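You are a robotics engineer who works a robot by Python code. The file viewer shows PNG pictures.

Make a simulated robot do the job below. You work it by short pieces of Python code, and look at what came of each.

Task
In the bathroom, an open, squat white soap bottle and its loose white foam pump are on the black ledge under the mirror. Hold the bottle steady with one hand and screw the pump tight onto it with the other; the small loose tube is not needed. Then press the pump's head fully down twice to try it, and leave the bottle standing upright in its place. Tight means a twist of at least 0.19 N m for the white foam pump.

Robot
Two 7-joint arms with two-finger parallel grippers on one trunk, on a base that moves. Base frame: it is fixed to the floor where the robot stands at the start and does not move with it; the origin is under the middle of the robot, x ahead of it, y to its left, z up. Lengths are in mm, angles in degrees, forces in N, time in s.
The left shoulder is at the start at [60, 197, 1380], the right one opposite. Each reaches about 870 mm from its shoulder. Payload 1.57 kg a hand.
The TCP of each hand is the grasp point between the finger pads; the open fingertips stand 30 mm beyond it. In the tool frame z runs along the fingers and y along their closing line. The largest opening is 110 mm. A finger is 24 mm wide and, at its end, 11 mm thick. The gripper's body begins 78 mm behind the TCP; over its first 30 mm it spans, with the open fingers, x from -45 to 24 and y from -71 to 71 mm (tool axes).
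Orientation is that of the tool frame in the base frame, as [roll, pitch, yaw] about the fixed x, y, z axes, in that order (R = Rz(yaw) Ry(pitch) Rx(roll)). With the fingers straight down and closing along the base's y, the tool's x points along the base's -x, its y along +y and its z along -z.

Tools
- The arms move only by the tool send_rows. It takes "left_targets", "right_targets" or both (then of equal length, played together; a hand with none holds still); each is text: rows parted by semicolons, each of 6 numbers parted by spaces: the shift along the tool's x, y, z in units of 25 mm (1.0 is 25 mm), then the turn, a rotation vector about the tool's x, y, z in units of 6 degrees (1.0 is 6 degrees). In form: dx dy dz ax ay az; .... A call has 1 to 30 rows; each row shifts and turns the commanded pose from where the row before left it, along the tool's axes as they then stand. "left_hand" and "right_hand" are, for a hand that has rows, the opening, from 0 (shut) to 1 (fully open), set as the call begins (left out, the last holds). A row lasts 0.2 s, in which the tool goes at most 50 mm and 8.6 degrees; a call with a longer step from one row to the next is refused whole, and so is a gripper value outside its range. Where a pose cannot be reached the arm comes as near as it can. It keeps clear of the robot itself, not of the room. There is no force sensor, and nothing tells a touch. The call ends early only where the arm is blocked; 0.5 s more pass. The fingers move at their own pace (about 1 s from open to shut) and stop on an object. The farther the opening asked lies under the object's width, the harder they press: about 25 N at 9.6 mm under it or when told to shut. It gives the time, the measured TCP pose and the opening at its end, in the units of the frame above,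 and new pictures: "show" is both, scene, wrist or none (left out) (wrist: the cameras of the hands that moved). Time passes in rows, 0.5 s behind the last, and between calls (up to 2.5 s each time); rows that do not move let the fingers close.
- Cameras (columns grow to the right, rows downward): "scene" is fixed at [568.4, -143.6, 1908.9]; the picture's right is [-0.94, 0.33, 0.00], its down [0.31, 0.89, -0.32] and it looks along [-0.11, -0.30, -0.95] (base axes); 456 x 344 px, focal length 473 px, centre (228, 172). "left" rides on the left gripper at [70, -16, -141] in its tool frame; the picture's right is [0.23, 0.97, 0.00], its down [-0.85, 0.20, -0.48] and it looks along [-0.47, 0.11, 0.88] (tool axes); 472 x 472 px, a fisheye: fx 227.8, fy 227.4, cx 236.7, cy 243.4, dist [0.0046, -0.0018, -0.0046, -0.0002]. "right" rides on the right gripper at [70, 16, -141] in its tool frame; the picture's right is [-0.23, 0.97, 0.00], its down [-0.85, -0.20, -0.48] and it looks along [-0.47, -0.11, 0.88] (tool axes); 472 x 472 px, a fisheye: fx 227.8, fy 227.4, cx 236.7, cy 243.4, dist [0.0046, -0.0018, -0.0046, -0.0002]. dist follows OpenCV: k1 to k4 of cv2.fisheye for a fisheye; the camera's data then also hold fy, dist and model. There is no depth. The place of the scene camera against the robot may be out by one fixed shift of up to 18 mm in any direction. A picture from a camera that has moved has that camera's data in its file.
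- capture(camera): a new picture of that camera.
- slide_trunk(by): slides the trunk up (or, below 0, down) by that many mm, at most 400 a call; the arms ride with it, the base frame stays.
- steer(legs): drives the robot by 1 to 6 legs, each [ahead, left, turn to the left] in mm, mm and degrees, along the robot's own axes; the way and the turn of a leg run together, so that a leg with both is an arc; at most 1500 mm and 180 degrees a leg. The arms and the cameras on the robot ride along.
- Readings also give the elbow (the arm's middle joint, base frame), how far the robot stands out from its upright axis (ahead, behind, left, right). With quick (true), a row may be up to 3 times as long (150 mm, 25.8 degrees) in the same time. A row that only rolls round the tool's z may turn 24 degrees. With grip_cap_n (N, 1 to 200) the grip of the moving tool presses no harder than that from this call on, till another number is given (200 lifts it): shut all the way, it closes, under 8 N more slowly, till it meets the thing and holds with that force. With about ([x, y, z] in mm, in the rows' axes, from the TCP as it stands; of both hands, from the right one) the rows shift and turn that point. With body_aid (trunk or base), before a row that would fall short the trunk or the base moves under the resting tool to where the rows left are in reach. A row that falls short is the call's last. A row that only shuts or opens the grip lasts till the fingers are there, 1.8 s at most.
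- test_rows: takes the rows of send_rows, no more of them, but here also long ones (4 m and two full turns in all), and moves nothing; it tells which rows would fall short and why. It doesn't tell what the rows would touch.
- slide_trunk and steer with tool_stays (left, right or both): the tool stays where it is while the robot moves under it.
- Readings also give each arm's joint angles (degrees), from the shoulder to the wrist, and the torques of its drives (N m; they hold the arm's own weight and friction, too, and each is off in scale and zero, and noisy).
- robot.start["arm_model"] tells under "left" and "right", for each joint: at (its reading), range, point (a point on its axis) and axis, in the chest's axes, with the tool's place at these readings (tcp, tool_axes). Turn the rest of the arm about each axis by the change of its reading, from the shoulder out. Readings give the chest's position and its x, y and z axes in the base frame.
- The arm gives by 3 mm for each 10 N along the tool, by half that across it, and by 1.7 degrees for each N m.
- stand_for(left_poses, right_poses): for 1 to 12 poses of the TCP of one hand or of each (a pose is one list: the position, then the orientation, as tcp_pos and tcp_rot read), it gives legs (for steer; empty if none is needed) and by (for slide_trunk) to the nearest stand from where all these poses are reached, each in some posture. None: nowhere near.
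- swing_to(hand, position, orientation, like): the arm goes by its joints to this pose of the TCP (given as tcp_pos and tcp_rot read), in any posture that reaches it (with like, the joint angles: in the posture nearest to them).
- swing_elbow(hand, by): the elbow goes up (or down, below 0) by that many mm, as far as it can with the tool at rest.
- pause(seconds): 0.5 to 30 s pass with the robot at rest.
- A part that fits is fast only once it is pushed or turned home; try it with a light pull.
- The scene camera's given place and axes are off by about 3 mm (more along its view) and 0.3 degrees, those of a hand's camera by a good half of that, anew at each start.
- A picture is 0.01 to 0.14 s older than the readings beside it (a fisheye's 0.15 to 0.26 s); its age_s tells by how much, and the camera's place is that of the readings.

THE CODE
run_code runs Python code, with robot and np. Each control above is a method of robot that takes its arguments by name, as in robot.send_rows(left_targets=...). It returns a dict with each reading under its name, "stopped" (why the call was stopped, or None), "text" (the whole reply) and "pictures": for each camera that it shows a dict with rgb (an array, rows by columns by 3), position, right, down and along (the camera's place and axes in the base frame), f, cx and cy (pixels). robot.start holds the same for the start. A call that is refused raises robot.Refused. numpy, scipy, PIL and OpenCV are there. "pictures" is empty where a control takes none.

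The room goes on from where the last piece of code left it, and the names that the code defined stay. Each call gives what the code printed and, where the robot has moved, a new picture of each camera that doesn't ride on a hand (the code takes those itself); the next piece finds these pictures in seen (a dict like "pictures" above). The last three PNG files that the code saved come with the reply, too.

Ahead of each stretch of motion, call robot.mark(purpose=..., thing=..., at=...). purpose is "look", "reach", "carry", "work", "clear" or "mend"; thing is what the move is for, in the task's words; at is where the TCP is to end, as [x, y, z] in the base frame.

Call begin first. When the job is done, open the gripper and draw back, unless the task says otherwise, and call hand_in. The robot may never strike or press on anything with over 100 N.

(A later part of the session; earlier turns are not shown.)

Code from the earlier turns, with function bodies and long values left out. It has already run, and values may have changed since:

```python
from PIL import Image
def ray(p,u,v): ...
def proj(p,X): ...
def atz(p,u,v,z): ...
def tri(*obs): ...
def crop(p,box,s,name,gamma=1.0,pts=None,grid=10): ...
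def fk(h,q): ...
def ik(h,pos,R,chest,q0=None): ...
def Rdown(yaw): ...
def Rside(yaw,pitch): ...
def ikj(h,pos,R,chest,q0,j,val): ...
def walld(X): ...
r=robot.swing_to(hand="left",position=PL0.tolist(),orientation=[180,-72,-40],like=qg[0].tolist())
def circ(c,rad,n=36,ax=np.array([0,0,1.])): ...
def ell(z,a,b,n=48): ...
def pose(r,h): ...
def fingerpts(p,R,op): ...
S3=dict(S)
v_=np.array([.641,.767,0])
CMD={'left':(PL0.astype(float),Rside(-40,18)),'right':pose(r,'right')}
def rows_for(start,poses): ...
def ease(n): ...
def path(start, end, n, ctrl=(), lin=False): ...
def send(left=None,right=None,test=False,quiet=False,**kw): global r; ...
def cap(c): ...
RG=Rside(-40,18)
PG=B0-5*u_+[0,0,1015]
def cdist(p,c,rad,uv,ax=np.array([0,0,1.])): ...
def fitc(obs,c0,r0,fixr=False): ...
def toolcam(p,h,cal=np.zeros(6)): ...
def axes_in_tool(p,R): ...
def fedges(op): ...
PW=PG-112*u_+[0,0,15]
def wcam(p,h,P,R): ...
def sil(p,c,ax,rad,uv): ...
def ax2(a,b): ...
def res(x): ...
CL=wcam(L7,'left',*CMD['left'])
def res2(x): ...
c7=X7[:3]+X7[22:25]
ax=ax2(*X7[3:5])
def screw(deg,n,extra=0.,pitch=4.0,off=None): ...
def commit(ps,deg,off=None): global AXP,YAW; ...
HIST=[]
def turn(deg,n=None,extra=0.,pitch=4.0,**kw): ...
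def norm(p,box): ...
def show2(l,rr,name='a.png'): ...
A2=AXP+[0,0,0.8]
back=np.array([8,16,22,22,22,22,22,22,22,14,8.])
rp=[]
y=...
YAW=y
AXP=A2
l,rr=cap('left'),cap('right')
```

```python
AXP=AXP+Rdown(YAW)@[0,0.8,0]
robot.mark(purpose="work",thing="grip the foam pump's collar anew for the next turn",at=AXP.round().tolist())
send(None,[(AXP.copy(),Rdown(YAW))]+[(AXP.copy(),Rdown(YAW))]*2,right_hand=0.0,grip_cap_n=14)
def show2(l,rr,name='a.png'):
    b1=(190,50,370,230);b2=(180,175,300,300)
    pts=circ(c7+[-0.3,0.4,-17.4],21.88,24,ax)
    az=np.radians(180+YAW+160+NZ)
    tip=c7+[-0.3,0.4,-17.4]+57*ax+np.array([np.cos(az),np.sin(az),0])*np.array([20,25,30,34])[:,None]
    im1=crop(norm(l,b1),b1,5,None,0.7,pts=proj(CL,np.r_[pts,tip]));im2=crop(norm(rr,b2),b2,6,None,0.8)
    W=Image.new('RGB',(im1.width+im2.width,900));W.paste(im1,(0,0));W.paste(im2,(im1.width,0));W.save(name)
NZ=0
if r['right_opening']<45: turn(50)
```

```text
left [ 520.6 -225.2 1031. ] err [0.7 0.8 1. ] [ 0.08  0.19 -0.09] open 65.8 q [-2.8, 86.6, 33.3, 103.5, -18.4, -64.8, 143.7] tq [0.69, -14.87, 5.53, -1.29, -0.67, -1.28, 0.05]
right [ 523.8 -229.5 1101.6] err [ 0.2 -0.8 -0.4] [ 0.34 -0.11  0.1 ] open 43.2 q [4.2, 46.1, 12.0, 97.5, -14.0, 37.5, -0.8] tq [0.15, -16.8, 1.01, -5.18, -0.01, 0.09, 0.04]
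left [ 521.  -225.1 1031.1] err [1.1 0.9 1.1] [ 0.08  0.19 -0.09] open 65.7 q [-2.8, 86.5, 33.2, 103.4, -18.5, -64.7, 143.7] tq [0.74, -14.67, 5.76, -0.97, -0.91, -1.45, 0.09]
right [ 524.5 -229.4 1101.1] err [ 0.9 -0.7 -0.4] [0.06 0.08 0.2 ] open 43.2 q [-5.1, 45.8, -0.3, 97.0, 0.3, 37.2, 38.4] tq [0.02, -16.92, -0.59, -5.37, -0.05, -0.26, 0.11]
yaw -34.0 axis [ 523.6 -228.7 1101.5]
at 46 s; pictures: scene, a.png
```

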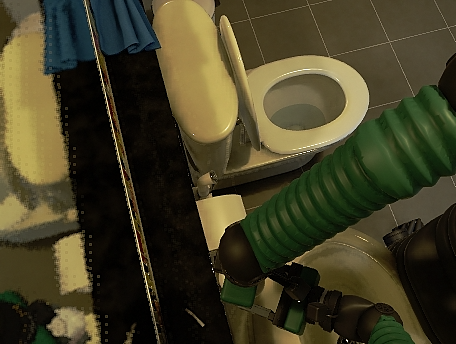

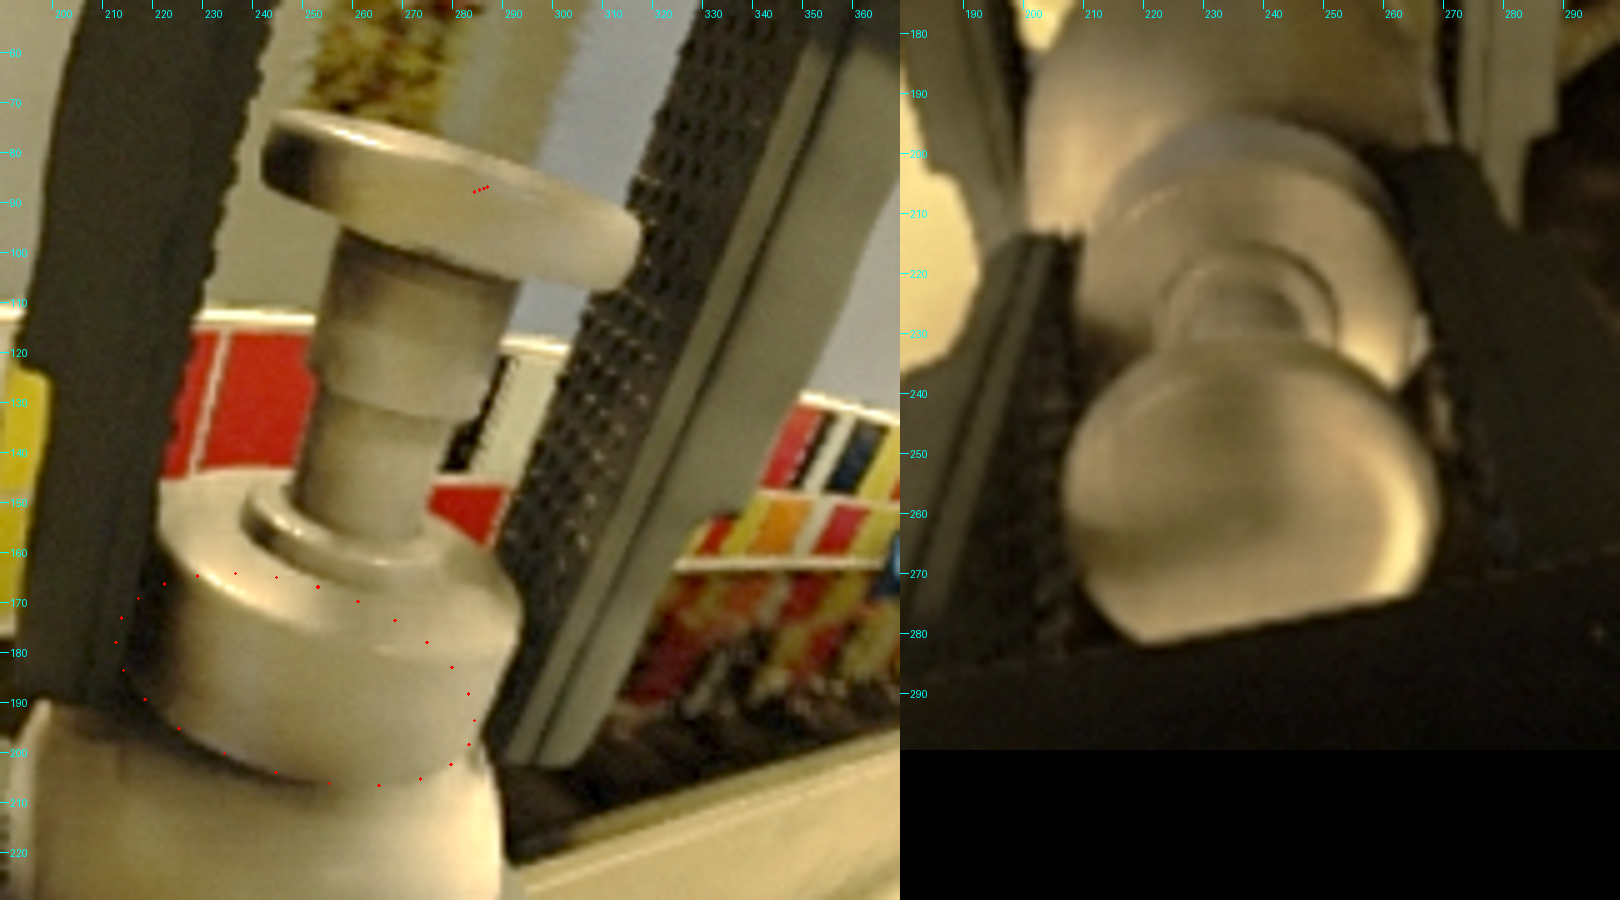

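```python
turn(45);
```

```text
left [ 521.2 -225.2 1030.7] err [1.3 0.8 0.7] [ 0.18 -0.02 -0.42] open 65.7 q [-2.8, 86.6, 33.1, 103.3, -18.9, -64.8, 143.7] tq [0.78, -14.58, 6.48, -0.66, -0.84, -1.44, 0.24]
right [ 524.2 -229.2 1099.2] err [ 0.6 -0.5 -1.8] [-0.2  -0.04  0.2 ] open 43.2 q [-13.5, 46.5, -11.3, 97.0, 13.1, 37.8, 73.9] tq [0.25, -17.3, -1.56, -5.49, 0.12, -0.65, 0.19]
yaw -79.0 axis [ 523.6 -228.7 1101. ]
at 48 s; pictures: scene, a.png
```

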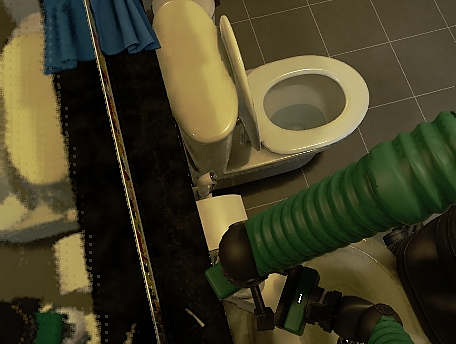

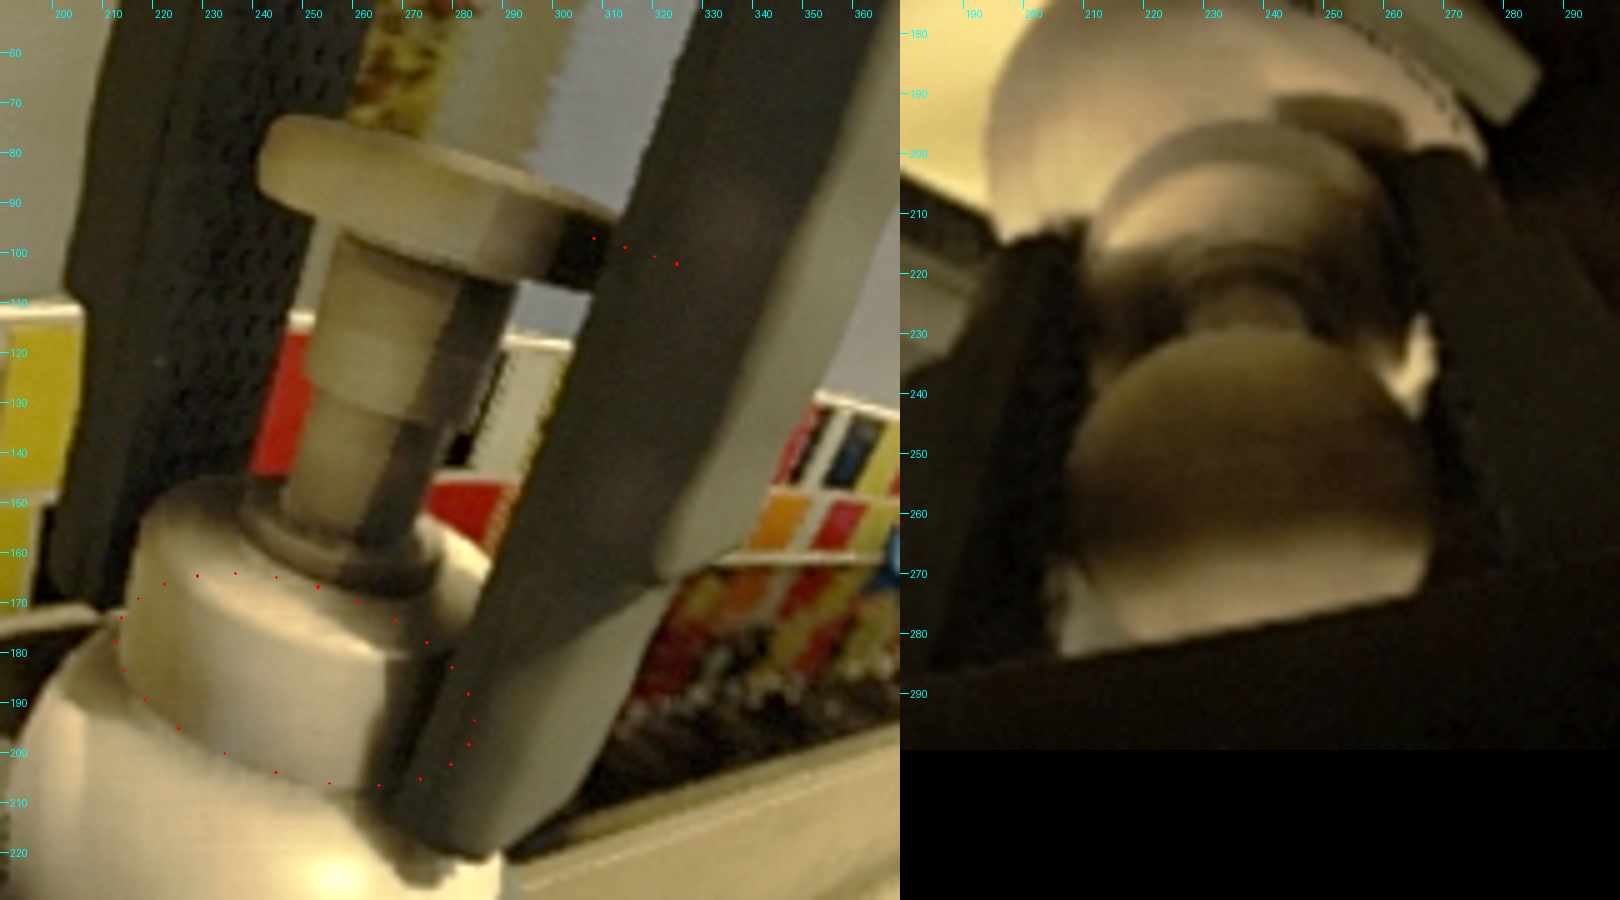

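```python
_,l,rr,_=HIST[-1]
crop(l,(0,0,472,472),2,'a.png',0.6,grid=0)
b=(90,30,200,140)
W=Image.new('RGB',(1320,660));W.paste(crop(HIST[-2][1],b,6,None,0.6),(0,0));W.paste(crop(l,b,6,None,0.6),(660,0));W.save('b.png')
crop(seen['scene'],(0,230,320,344),5,'c.png',0.5)
```

```text
at 48 s; pictures: a.png, b.png, c.png
```

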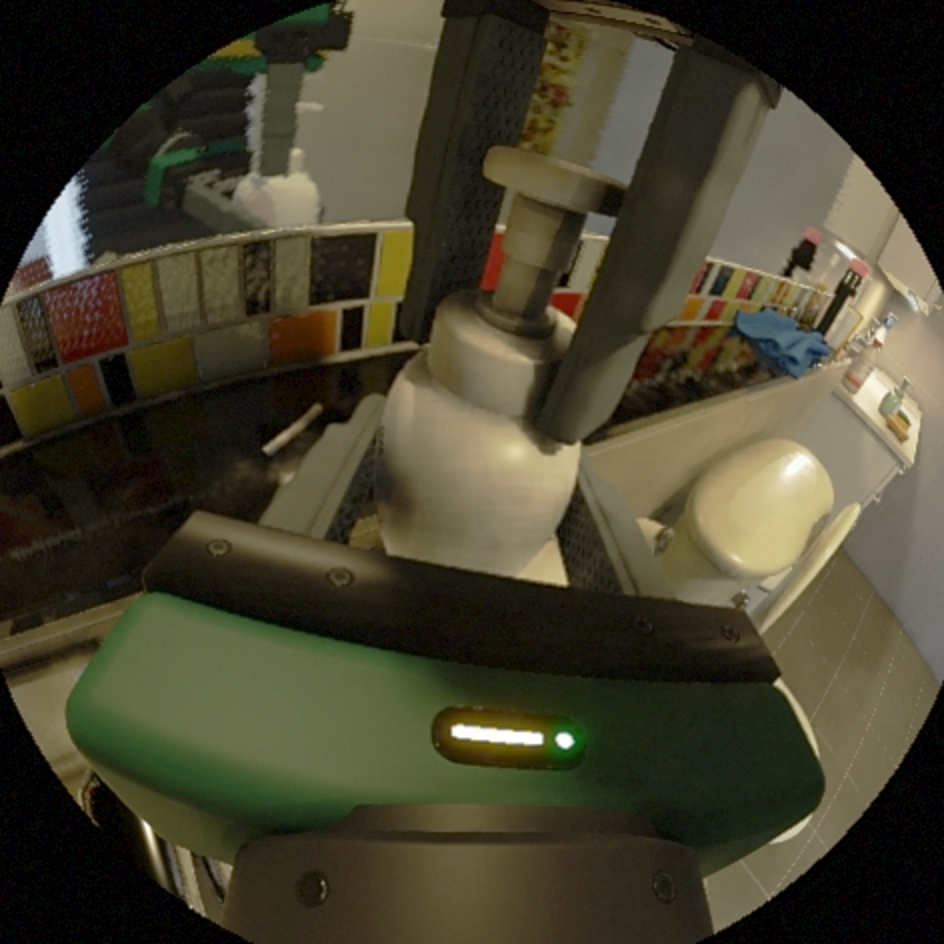

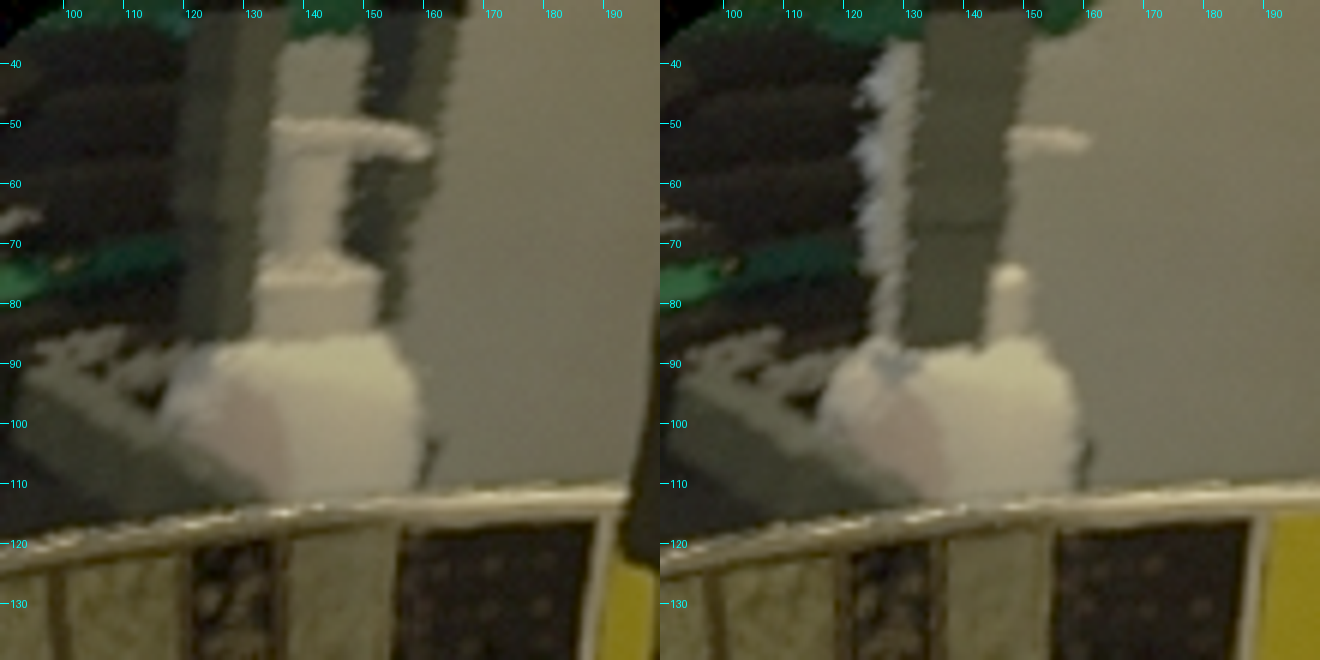

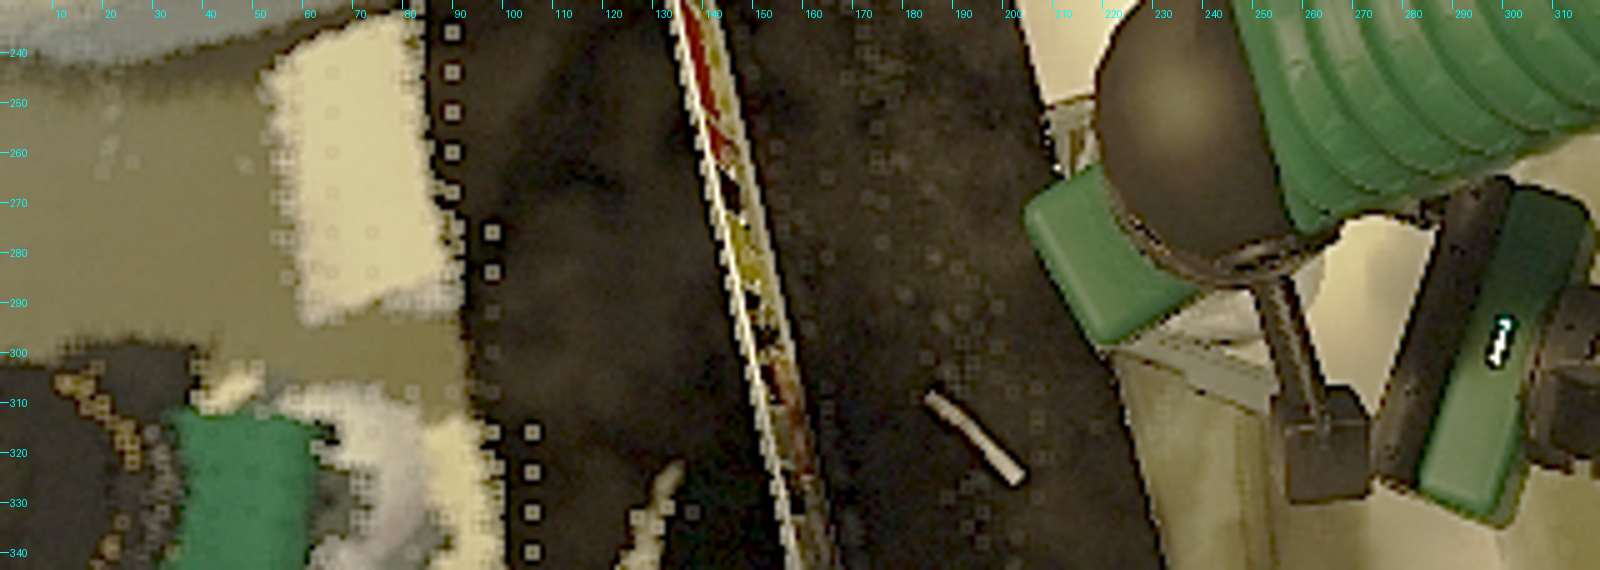

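```python
nW=np.array([1,-0.07,0]);nW/=np.linalg.norm(nW);pW=np.array([671.5,-507.6,0])
def refl(X): X=np.atleast_2d(X);return X-2*np.outer((X-pW)@nW,nW)
Cb=c7+[-0.3,0.4,-17.6]
def noz(az,h=59,rs=(0,12,24,34)): a=np.radians(az);return Cb+h*ax+np.array([np.cos(a),np.sin(a),0])*np.array(rs)[:,None]
Sm=dict(seen['scene']);Sm['position']=S3['position']
pts=np.concatenate([noz(a) for a in(-54,-76,-99)])
crop(Sm,(15,285,95,344),14,'c.png',0.6,pts=proj(Sm,refl(pts)))
b=(120,35,175,95)
W=Image.new('RGB',(1320,720));W.paste(crop(HIST[-2][1],b,12,None,0.6,pts=proj(CL,refl(noz(-54)))),(0,0));W.paste(crop(l,b,12,None,0.6,pts=proj(CL,refl(noz(-99)))),(660,0));W.save('b.png')
```

```text
at 48 s; pictures: c.png, b.png
```

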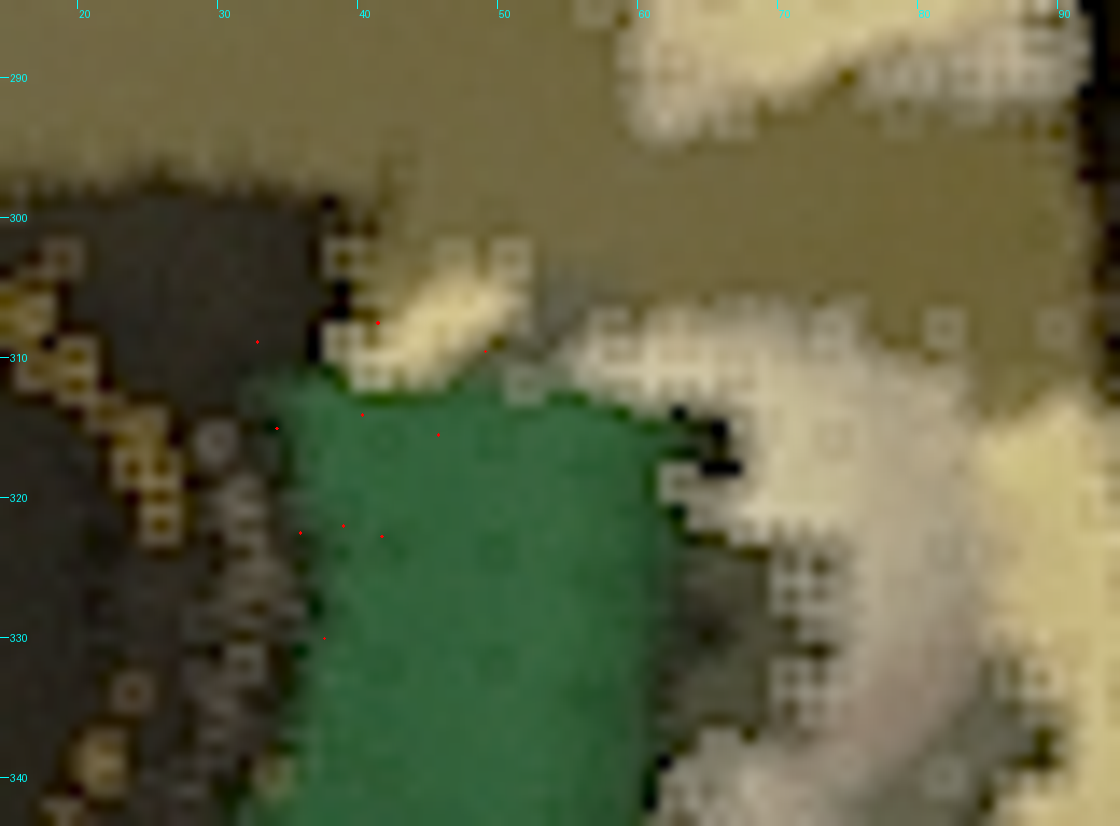

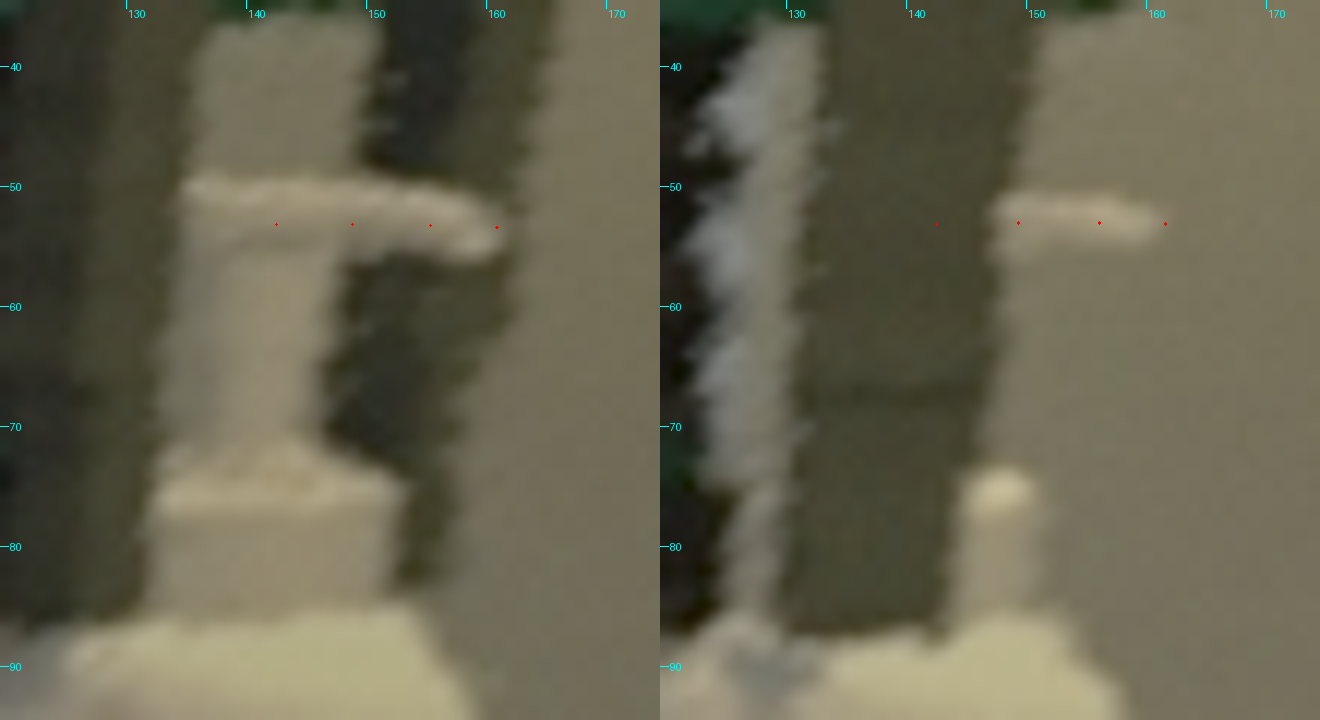

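```python
l,rr=turn(20,n=4)
crop(l,(120,35,175,95),12,'b.png',0.6,pts=proj(CL,refl(noz(-119))));
```

```text
left [ 521.2 -224.8 1031. ] err [1.3 1.2 1. ] [ 0.18  0.11 -0.71] open 65.7 q [-2.6, 86.5, 33.0, 103.3, -19.3, -64.5, 144.0] tq [0.29, -14.99, 6.33, -0.73, -0.62, -1.22, 0.21]
right [ 523.9 -228.9 1100.2] err [ 0.3 -0.2 -0.5] [0.11 0.08 0.6 ] open 43.3 q [-16.7, 47.0, -15.8, 97.1, 18.8, 38.3, 89.3] tq [0.59, -17.33, -1.94, -5.55, 0.49, -0.58, 0.44]
yaw -99.0 axis [ 523.6 -228.7 1100.7]
at 49 s; pictures: scene, a.png, b.png
```

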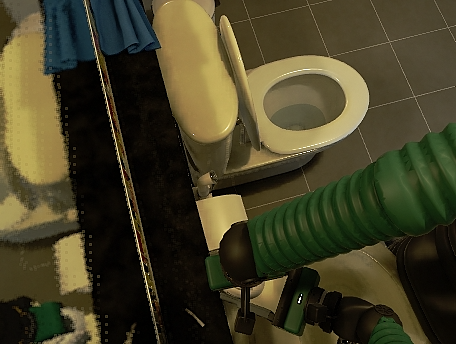

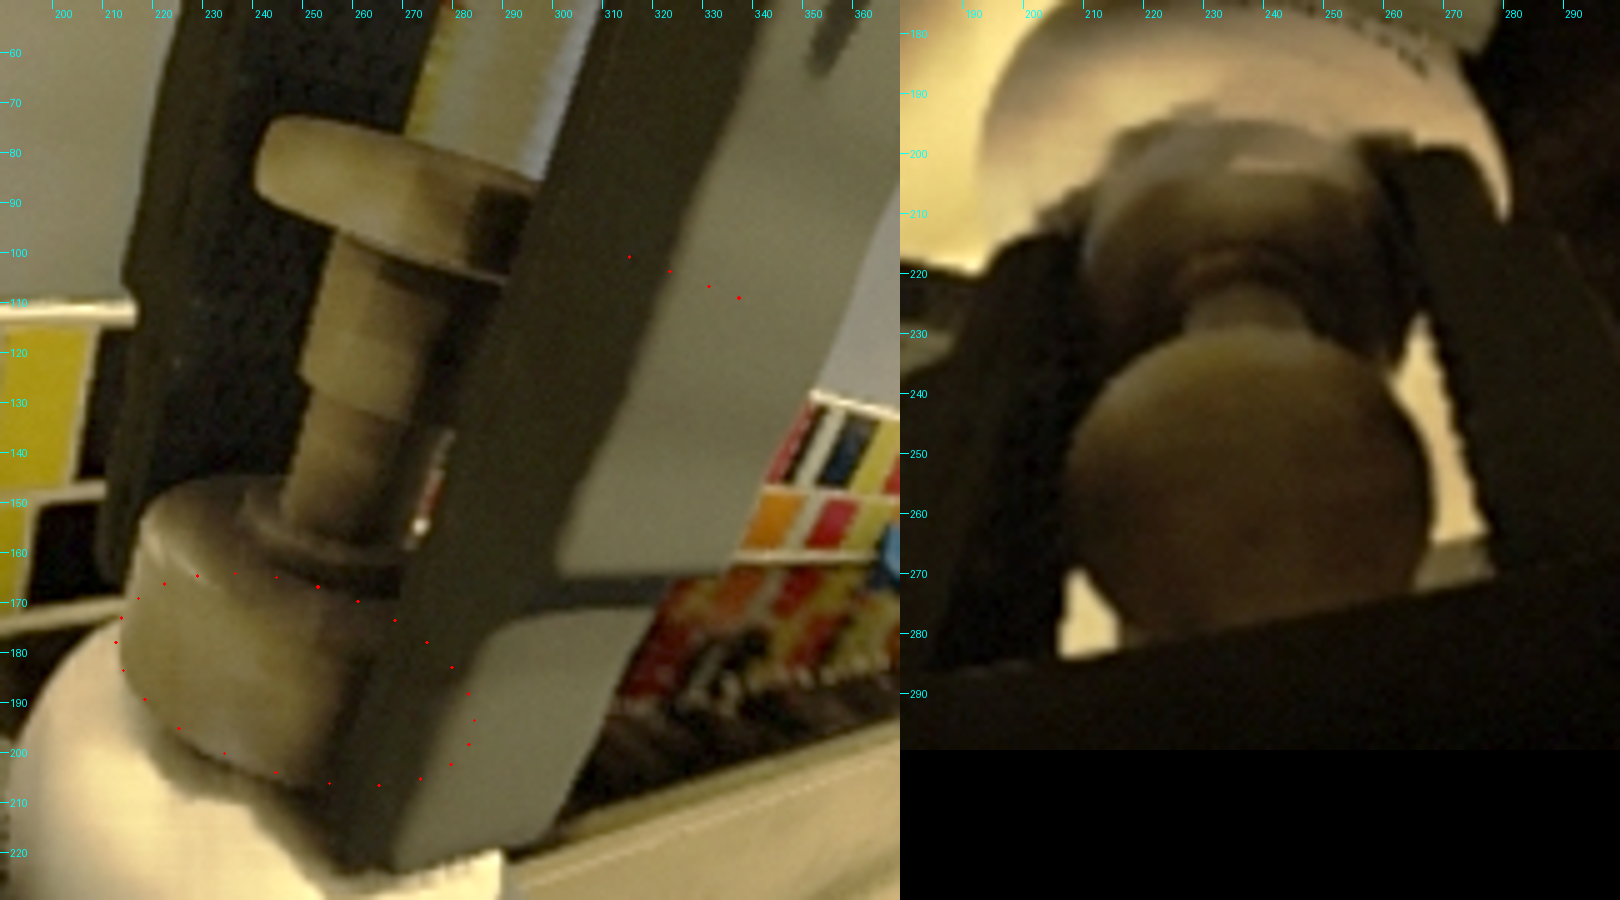

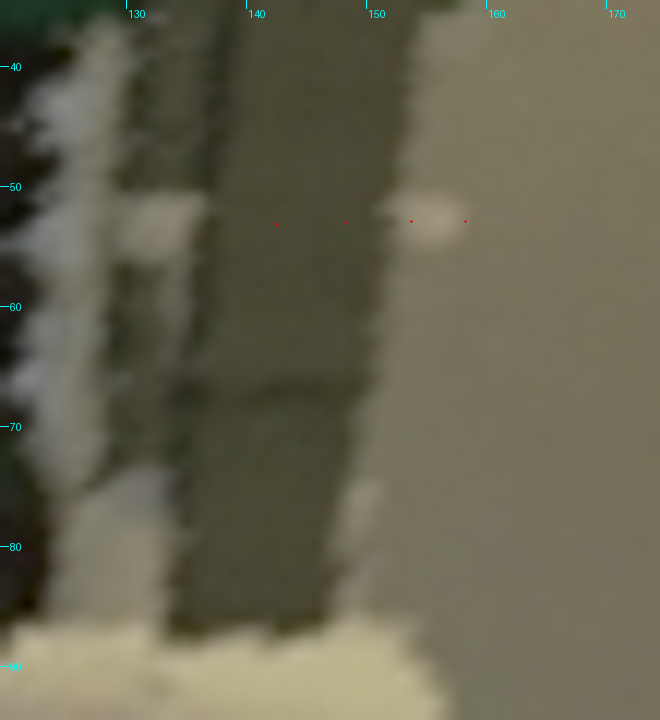

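```python
robot.mark(purpose="clear",thing="foam pump's collar",at=(AXP+[0,0,75]).round().tolist())
send(None,[CMD['right']],right_hand=0.74)
top=AXP+[0,0,75]
ps=path(CMD['right'],(top,CMD['right'][1]),7)
ys=YAW+np.cumsum([0,2,5,8,8,8,5])
rp=[(p,Rdown(y)) for (p,_),y in zip(ps,ys)]
send(None,rp);YAW=ys[-1]
L10=cap('left');R10=cap('right')
crop(L10,(200,50,370,230),6,'a.png',0.7,pts=proj(CL,np.r_[noz(-119),circ(Cb,21.88,24,ax),circ(Cb+61*ax,18.6,24,ax)]),grid=5)
crop(R10,(160,130,320,290),6,'b.png',0.8)
```

```text
left [ 520.5 -224.9 1030.9] err [0.6 1.1 0.9] [ 0.03  0.23 -0.18] open 65.7 q [-2.8, 86.6, 33.3, 103.5, -18.5, -64.9, 143.7] tq [0.68, -15.07, 5.81, -1.44, -0.9, -1.32, 0.05]
right [ 523.8 -228.8 1100.3] err [ 0.2 -0.1 -0.4] [-0.03 -0.2  -0.1 ] open 80.9 q [-17.0, 46.9, -16.0, 97.4, 18.9, 38.0, 90.0] tq [-0.41, -16.32, -1.98, -4.66, 0.04, -0.12, 0.07]
left [ 520.7 -225.  1030.9] err [0.8 1.  0.9] [ 0.03  0.23 -0.28] open 65.7 q [-2.8, 86.6, 33.2, 103.4, -18.5, -64.8, 143.8] tq [0.37, -15.18, 5.89, -1.25, -0.78, -1.37, 0.02]
right [ 523.3 -229.5 1175.3] err [-0.3 -0.8 -0.4] [-0.13 -0.4  -0.1 ] open 80.9 q [-12.8, 36.6, -10.3, 97.7, 8.3, 45.8, 61.8] tq [0.23, -14.6, -0.7, -6.2, 0.1, 0.05, 0.01]
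at 51 s; pictures: scene, a.png, b.png
```

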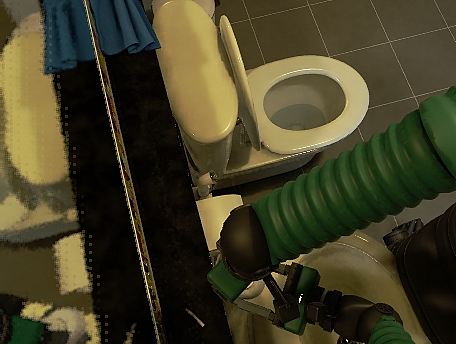

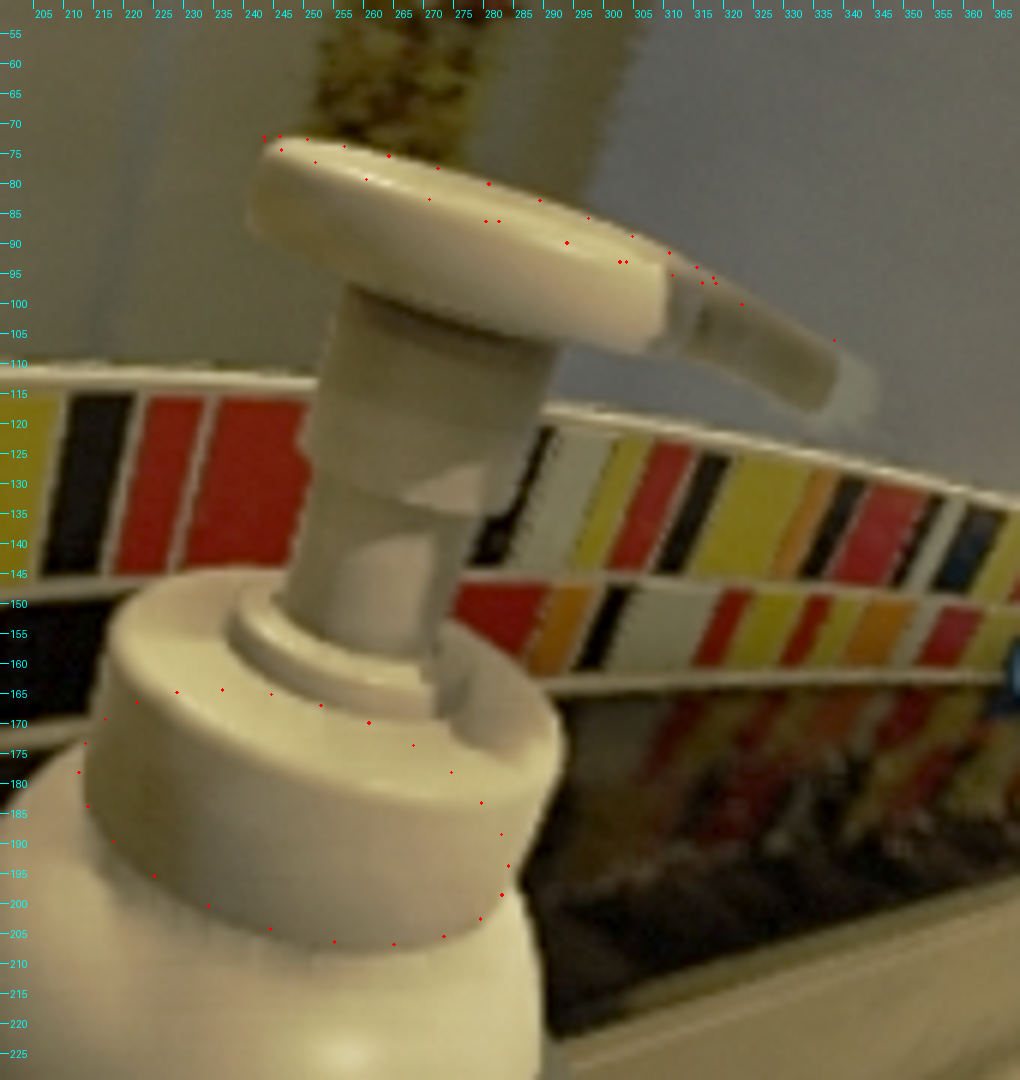

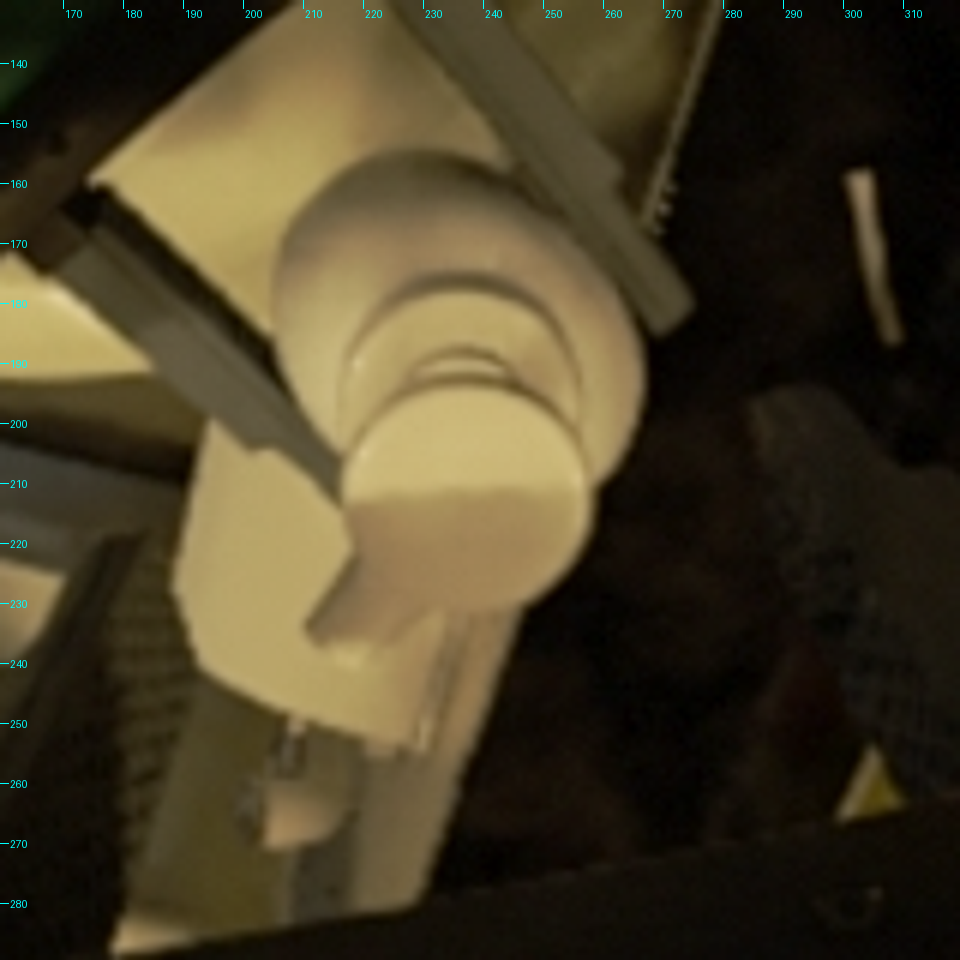

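```python
PD=PG+[0,0,-0.8]
HP=np.r_[(AXP+PG-PW)[:2],1156.]
lp=path(CMD['left'],(PD,RG),13,ctrl=[PG+[0,0,16],PG+[0,0,18]])
ps=[CMD['right']]*2+path(CMD['right'],(HP,Rdown(-4)),13,ctrl=[HP+[-10,8,22]])
ys=np.minimum(-4,YAW+np.cumsum([5]+[8.3]*14))
rp=[(p,Rdown(y)) for (p,_),y in zip(ps,ys)]
print([(np.round(p[0]).tolist(),round(y)) for p,y in zip(rp,ys)]);print([np.round(p[0]).tolist() for p in lp])
t=send(lp,rp,test=True)
if 'every row' in t['text']:
    robot.mark(purpose="carry",thing="soap bottle back to its place on the ledge",at=PD.round().tolist())
    send(lp,rp,right_hand=0.0);YAW=-4
    L11=cap('left');R11=cap('right');CL2=wcam(L11,'left',PW,RG)
    crop(L11,(170,20,370,300),4,'a.png',0.7,pts=proj(CL,np.r_[circ(Cb,21.88,24,ax),circ(Cb+61*ax,18.6,24,ax)]))
    crop(R11,(160,130,320,290),6,'b.png',0.8,pts=proj(toolcam(R11,'right'),circ([0,0,40.5],18.4)))
```

```text
[([524.0, -229.0, 1176.0], -58), ([524.0, -229.0, 1176.0], -50), ([526.0, -231.0, 1176.0], -41), ([532.0, -235.0, 1176.0], -33), ([540.0, -242.0, 1176.0], -25), ([548.0, -249.0, 1176.0], -16), ([556.0, -256.0, 1175.0], -8), ([564.0, -263.0, 1175.0], -4), ([572.0, -270.0, 1174.0], -4), ([580.0, -276.0, 1173.0], -4), ([588.0, -283.0, 1171.0], -4), ([596.0, -290.0, 1168.0], -4), ([604.0, -296.0, 1163.0], -4), ([608.0, -299.0, 1159.0], -4), ([610.0, -300.0, 1156.0], -4)]
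[[523.0, -228.0, 1030.0], [528.0, -233.0, 1030.0], [537.0, -240.0, 1030.0], [545.0, -247.0, 1030.0], [554.0, -255.0, 1030.0], [563.0, -262.0, 1031.0], [571.0, -269.0, 1031.0], [580.0, -276.0, 1031.0], [588.0, -283.0, 1030.0], [597.0, -290.0, 1029.0], [604.0, -297.0, 1025.0], [606.0, -298.0, 1018.0], [606.0, -298.0, 1014.0]]
every row is in reach
left [ 605.4 -297.8 1014.7] err [-0.4 -0.   0.5] [ 0.22  0.07 -0.12] open 65.7 q [-12.1, 93.6, 36.3, 73.6, -16.8, -46.2, 146.9] tq [0.14, -14.39, 4.26, -2.23, -0.18, -0.41, 0.16]
right [ 608.8 -300.7 1155.9] err [-0.7 -0.2 -0.1] [-0.   0.   0.1] open 0.1 q [5.0, 52.6, 3.2, 70.3, -3.0, 57.1, 2.5] tq [-0.06, -18.99, 0.27, -6.97, -0.08, 0.06, 0.12]
at 55 s; pictures: scene, a.png, b.png
```

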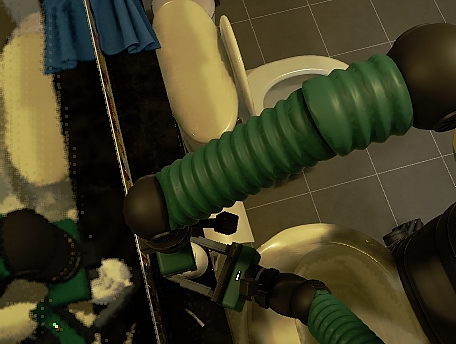

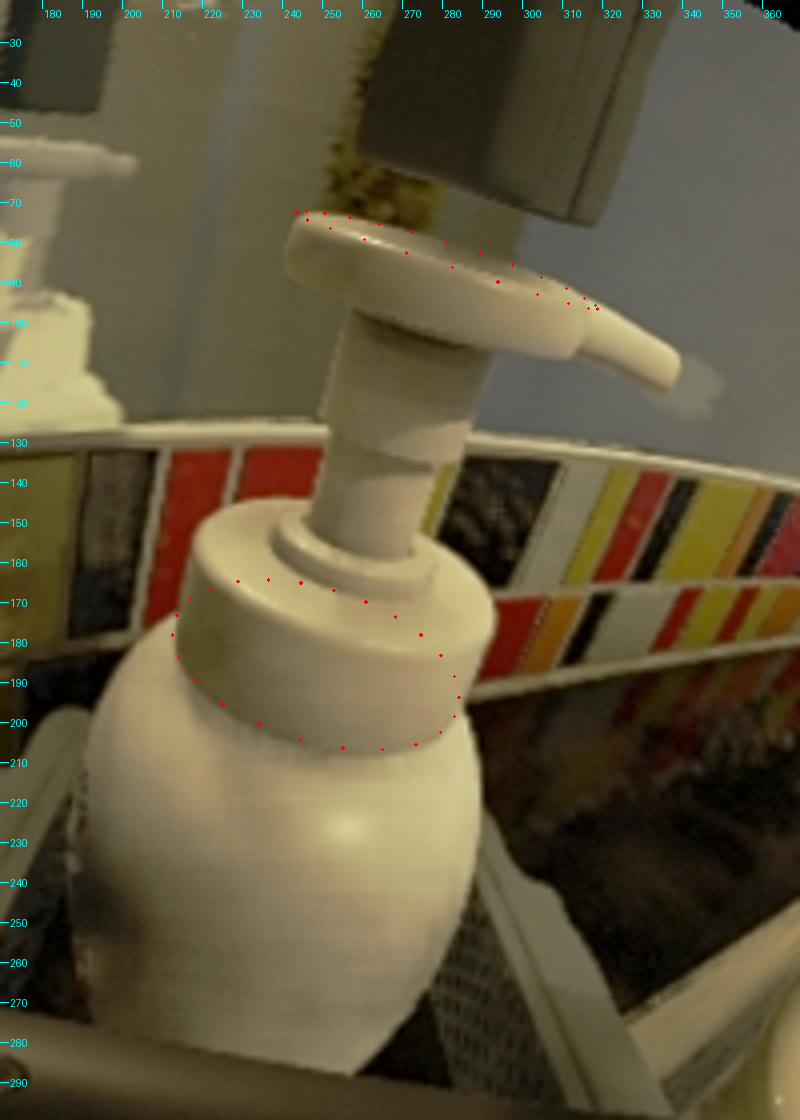

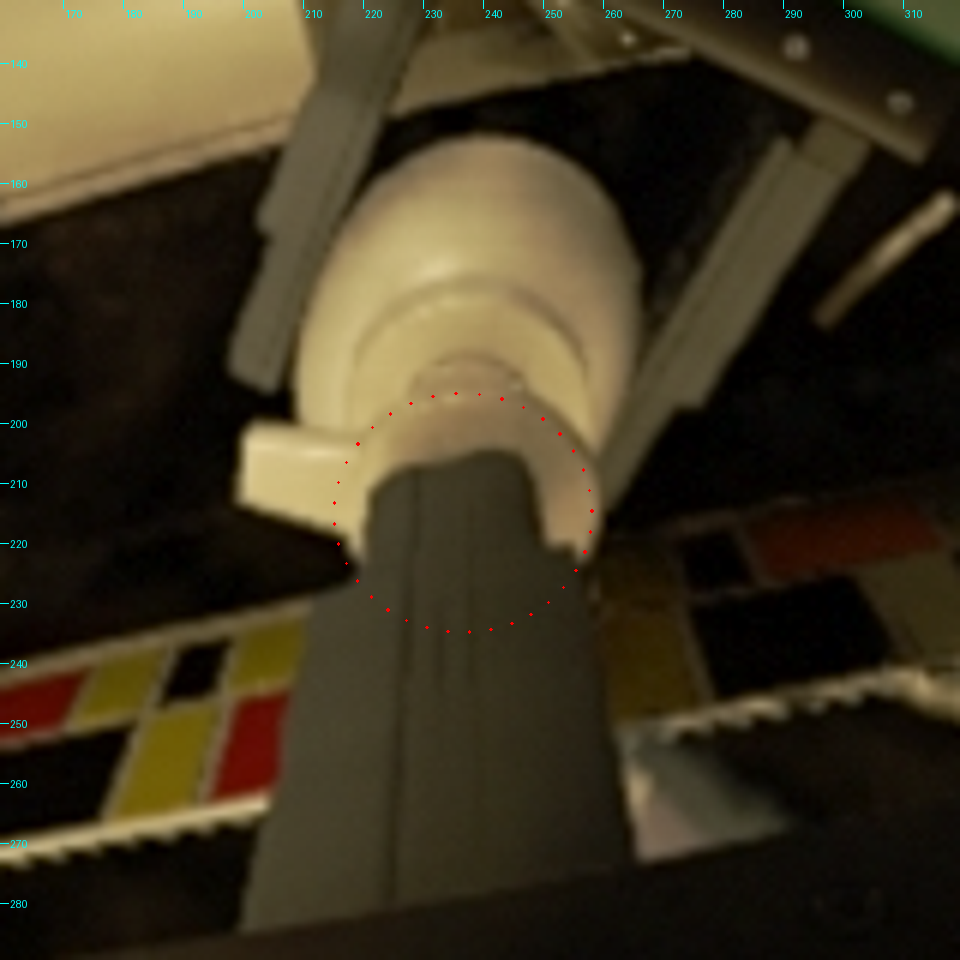

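```python
base_tq=np.array(r['right_joint torques'])
def fz(r):
    q=np.array(r['right_joint angles']);p0=fk('right',q)[0];J=np.array([(fk('right',q+np.eye(7)[i]*0.01)[0]-p0)/np.radians(0.01)/1000 for i in range(7)])
    dt=np.array(r['right_joint torques'])-base_tq
    return round(float(-(J[:,2]@dt)/(J[:,2]@J[:,2])),1)
def press_to(z,n,**kw):
    P=np.r_[HP[0],HP[1]+0.4,z]
    robot.mark(purpose="work",thing="press the foam pump's head",at=P.round().tolist())
    send(None,path(CMD['right'],(P,Rdown(-4)),n),**kw);l=cap('left');print('z',z,'force est',fz(r));return l
def showp(ls,name='a.png'):
    b=(210,60,345,215);W=Image.new('RGB',(135*5*len(ls),155*5))
    for i,l in enumerate(ls): W.paste(crop(l,b,5,None,0.7,pts=proj(CL,np.array([Cb+(61-d)*ax+18.6*v_ for d in range(0,25,5)]))),(675*i,0))
    W.save(name)
P1a=press_to(1126,6)
showp([L11,P1a])
```

```text
left [ 605.3 -297.7 1014.7] err [-0.5  0.1  0.5] [ 0.25  0.05 -0.12] open 65.7 q [-12.3, 93.9, 36.3, 72.8, -16.9, -45.7, 147.1] tq [-0.52, -15.28, 5.09, -1.58, -0.53, -0.71, 0.15]
right [ 609.5 -300.5 1133.5] err [-0.  -0.4  7.5] [ 0.07 -0.41  0.2 ] open 0.1 q [5.0, 54.9, 3.0, 70.6, -3.1, 54.1, 2.4] tq [0.41, -8.52, -0.19, -1.3, -0.04, -0.28, 0.01]
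z 1126 force est 19.4
at 57 s; pictures: scene, a.png
```

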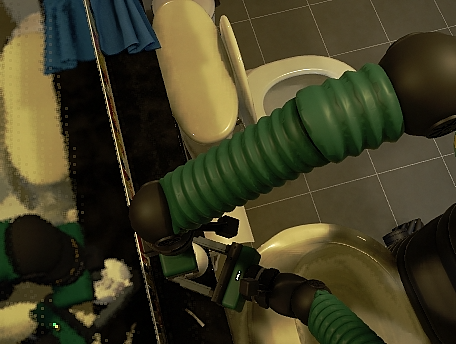

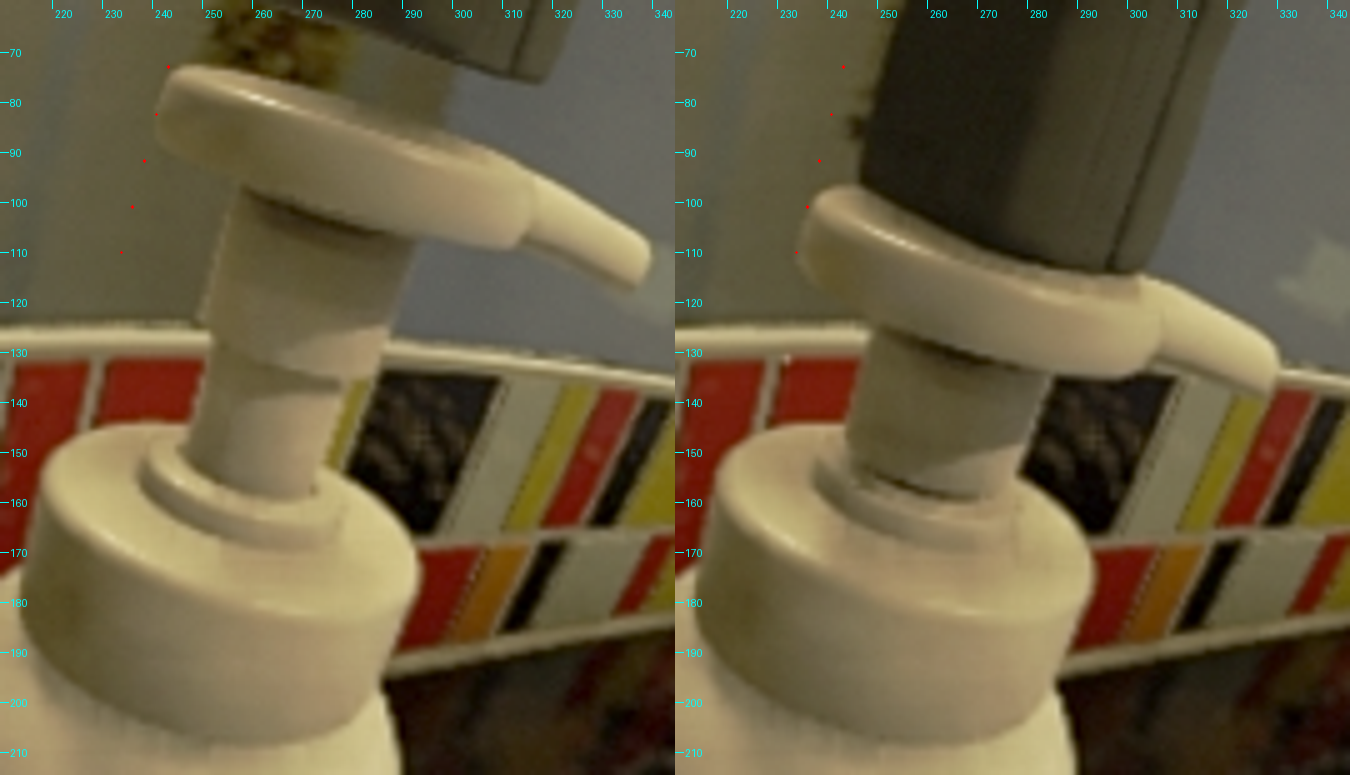

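```python
P1b=press_to(1121,2)
showp([P1a,P1b])
```

```text
left [ 605.3 -297.6 1014.7] err [-0.5  0.2  0.5] [ 0.11  0.04 -0.11] open 65.7 q [-12.3, 94.0, 36.3, 72.4, -17.0, -45.3, 147.3] tq [-0.78, -15.84, 5.65, -1.45, -0.91, -0.9, 0.12]
right [ 609.8 -300.3 1133.4] err [ 0.3 -0.2 12.4] [-0.01 -0.2   0.1 ] open 0.1 q [5.0, 55.5, 3.0, 69.7, -3.1, 54.6, 2.4] tq [-1.18, -2.63, 0.05, 0.5, 0.12, -1.02, 0.13]
z 1121 force est 29.2
at 57 s; pictures: scene, a.png
```

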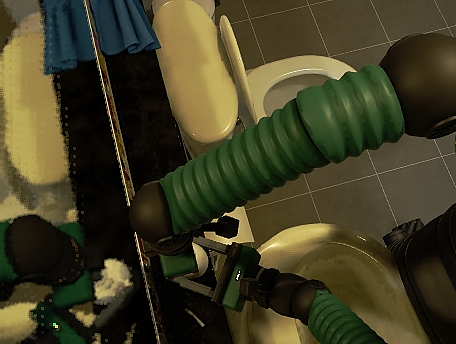

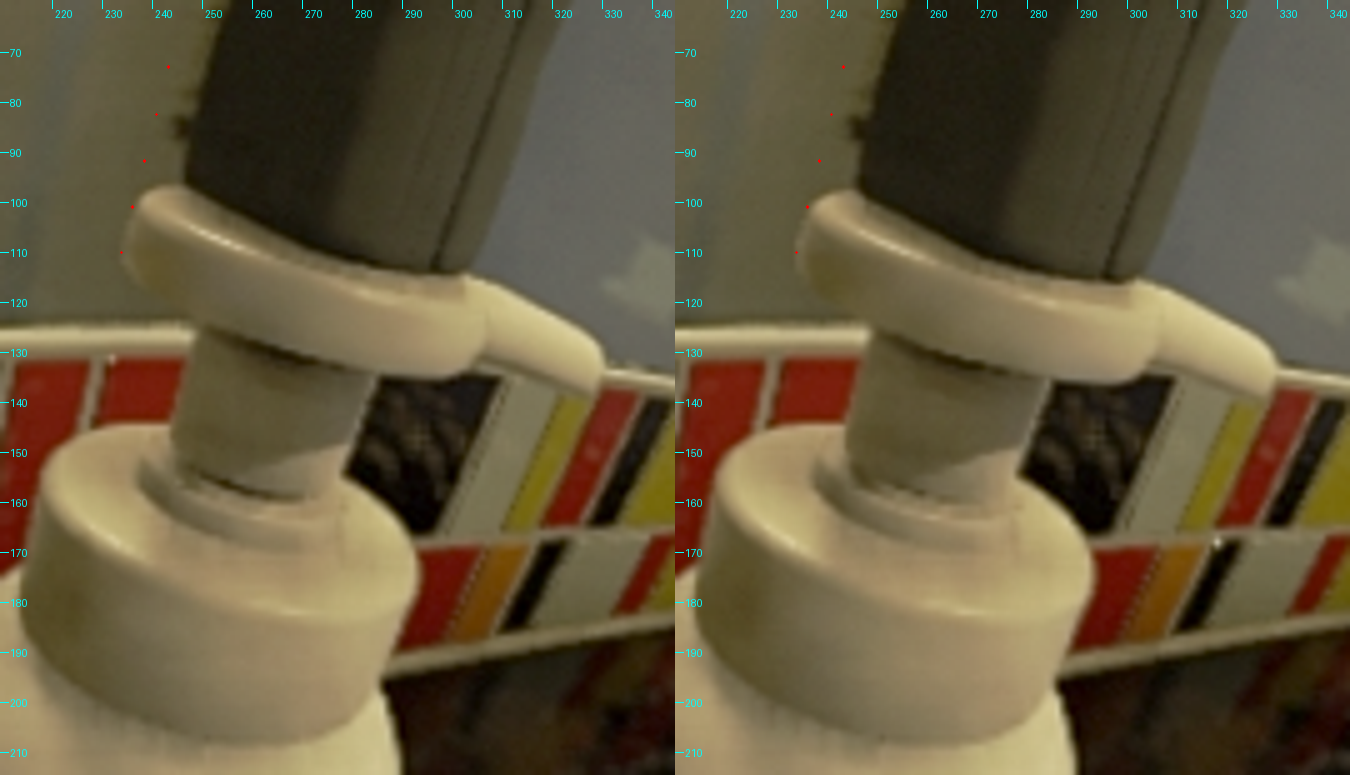

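```python
P1c=press_to(1151,5)
showp([L11,P1c])
```

```text
left [ 605.2 -297.5 1014.8] err [-0.6  0.3  0.6] [ 0.14  0.02 -0.01] open 65.7 q [-12.1, 93.5, 36.3, 73.6, -16.7, -46.1, 146.9] tq [0.14, -14.91, 4.68, -2.35, -0.31, -0.46, 0.17]
right [ 611.  -300.5 1150.9] err [ 1.5 -0.4 -0.1] [ 0.09 -0.11  0.  ] open 0.1 q [5.0, 52.9, 3.1, 70.6, -2.9, 56.3, 2.4] tq [-0.3, -17.7, 0.56, -7.02, 0.04, -0.04, 0.02]
z 1151 force est 1.8
at 59 s; pictures: scene, a.png
```

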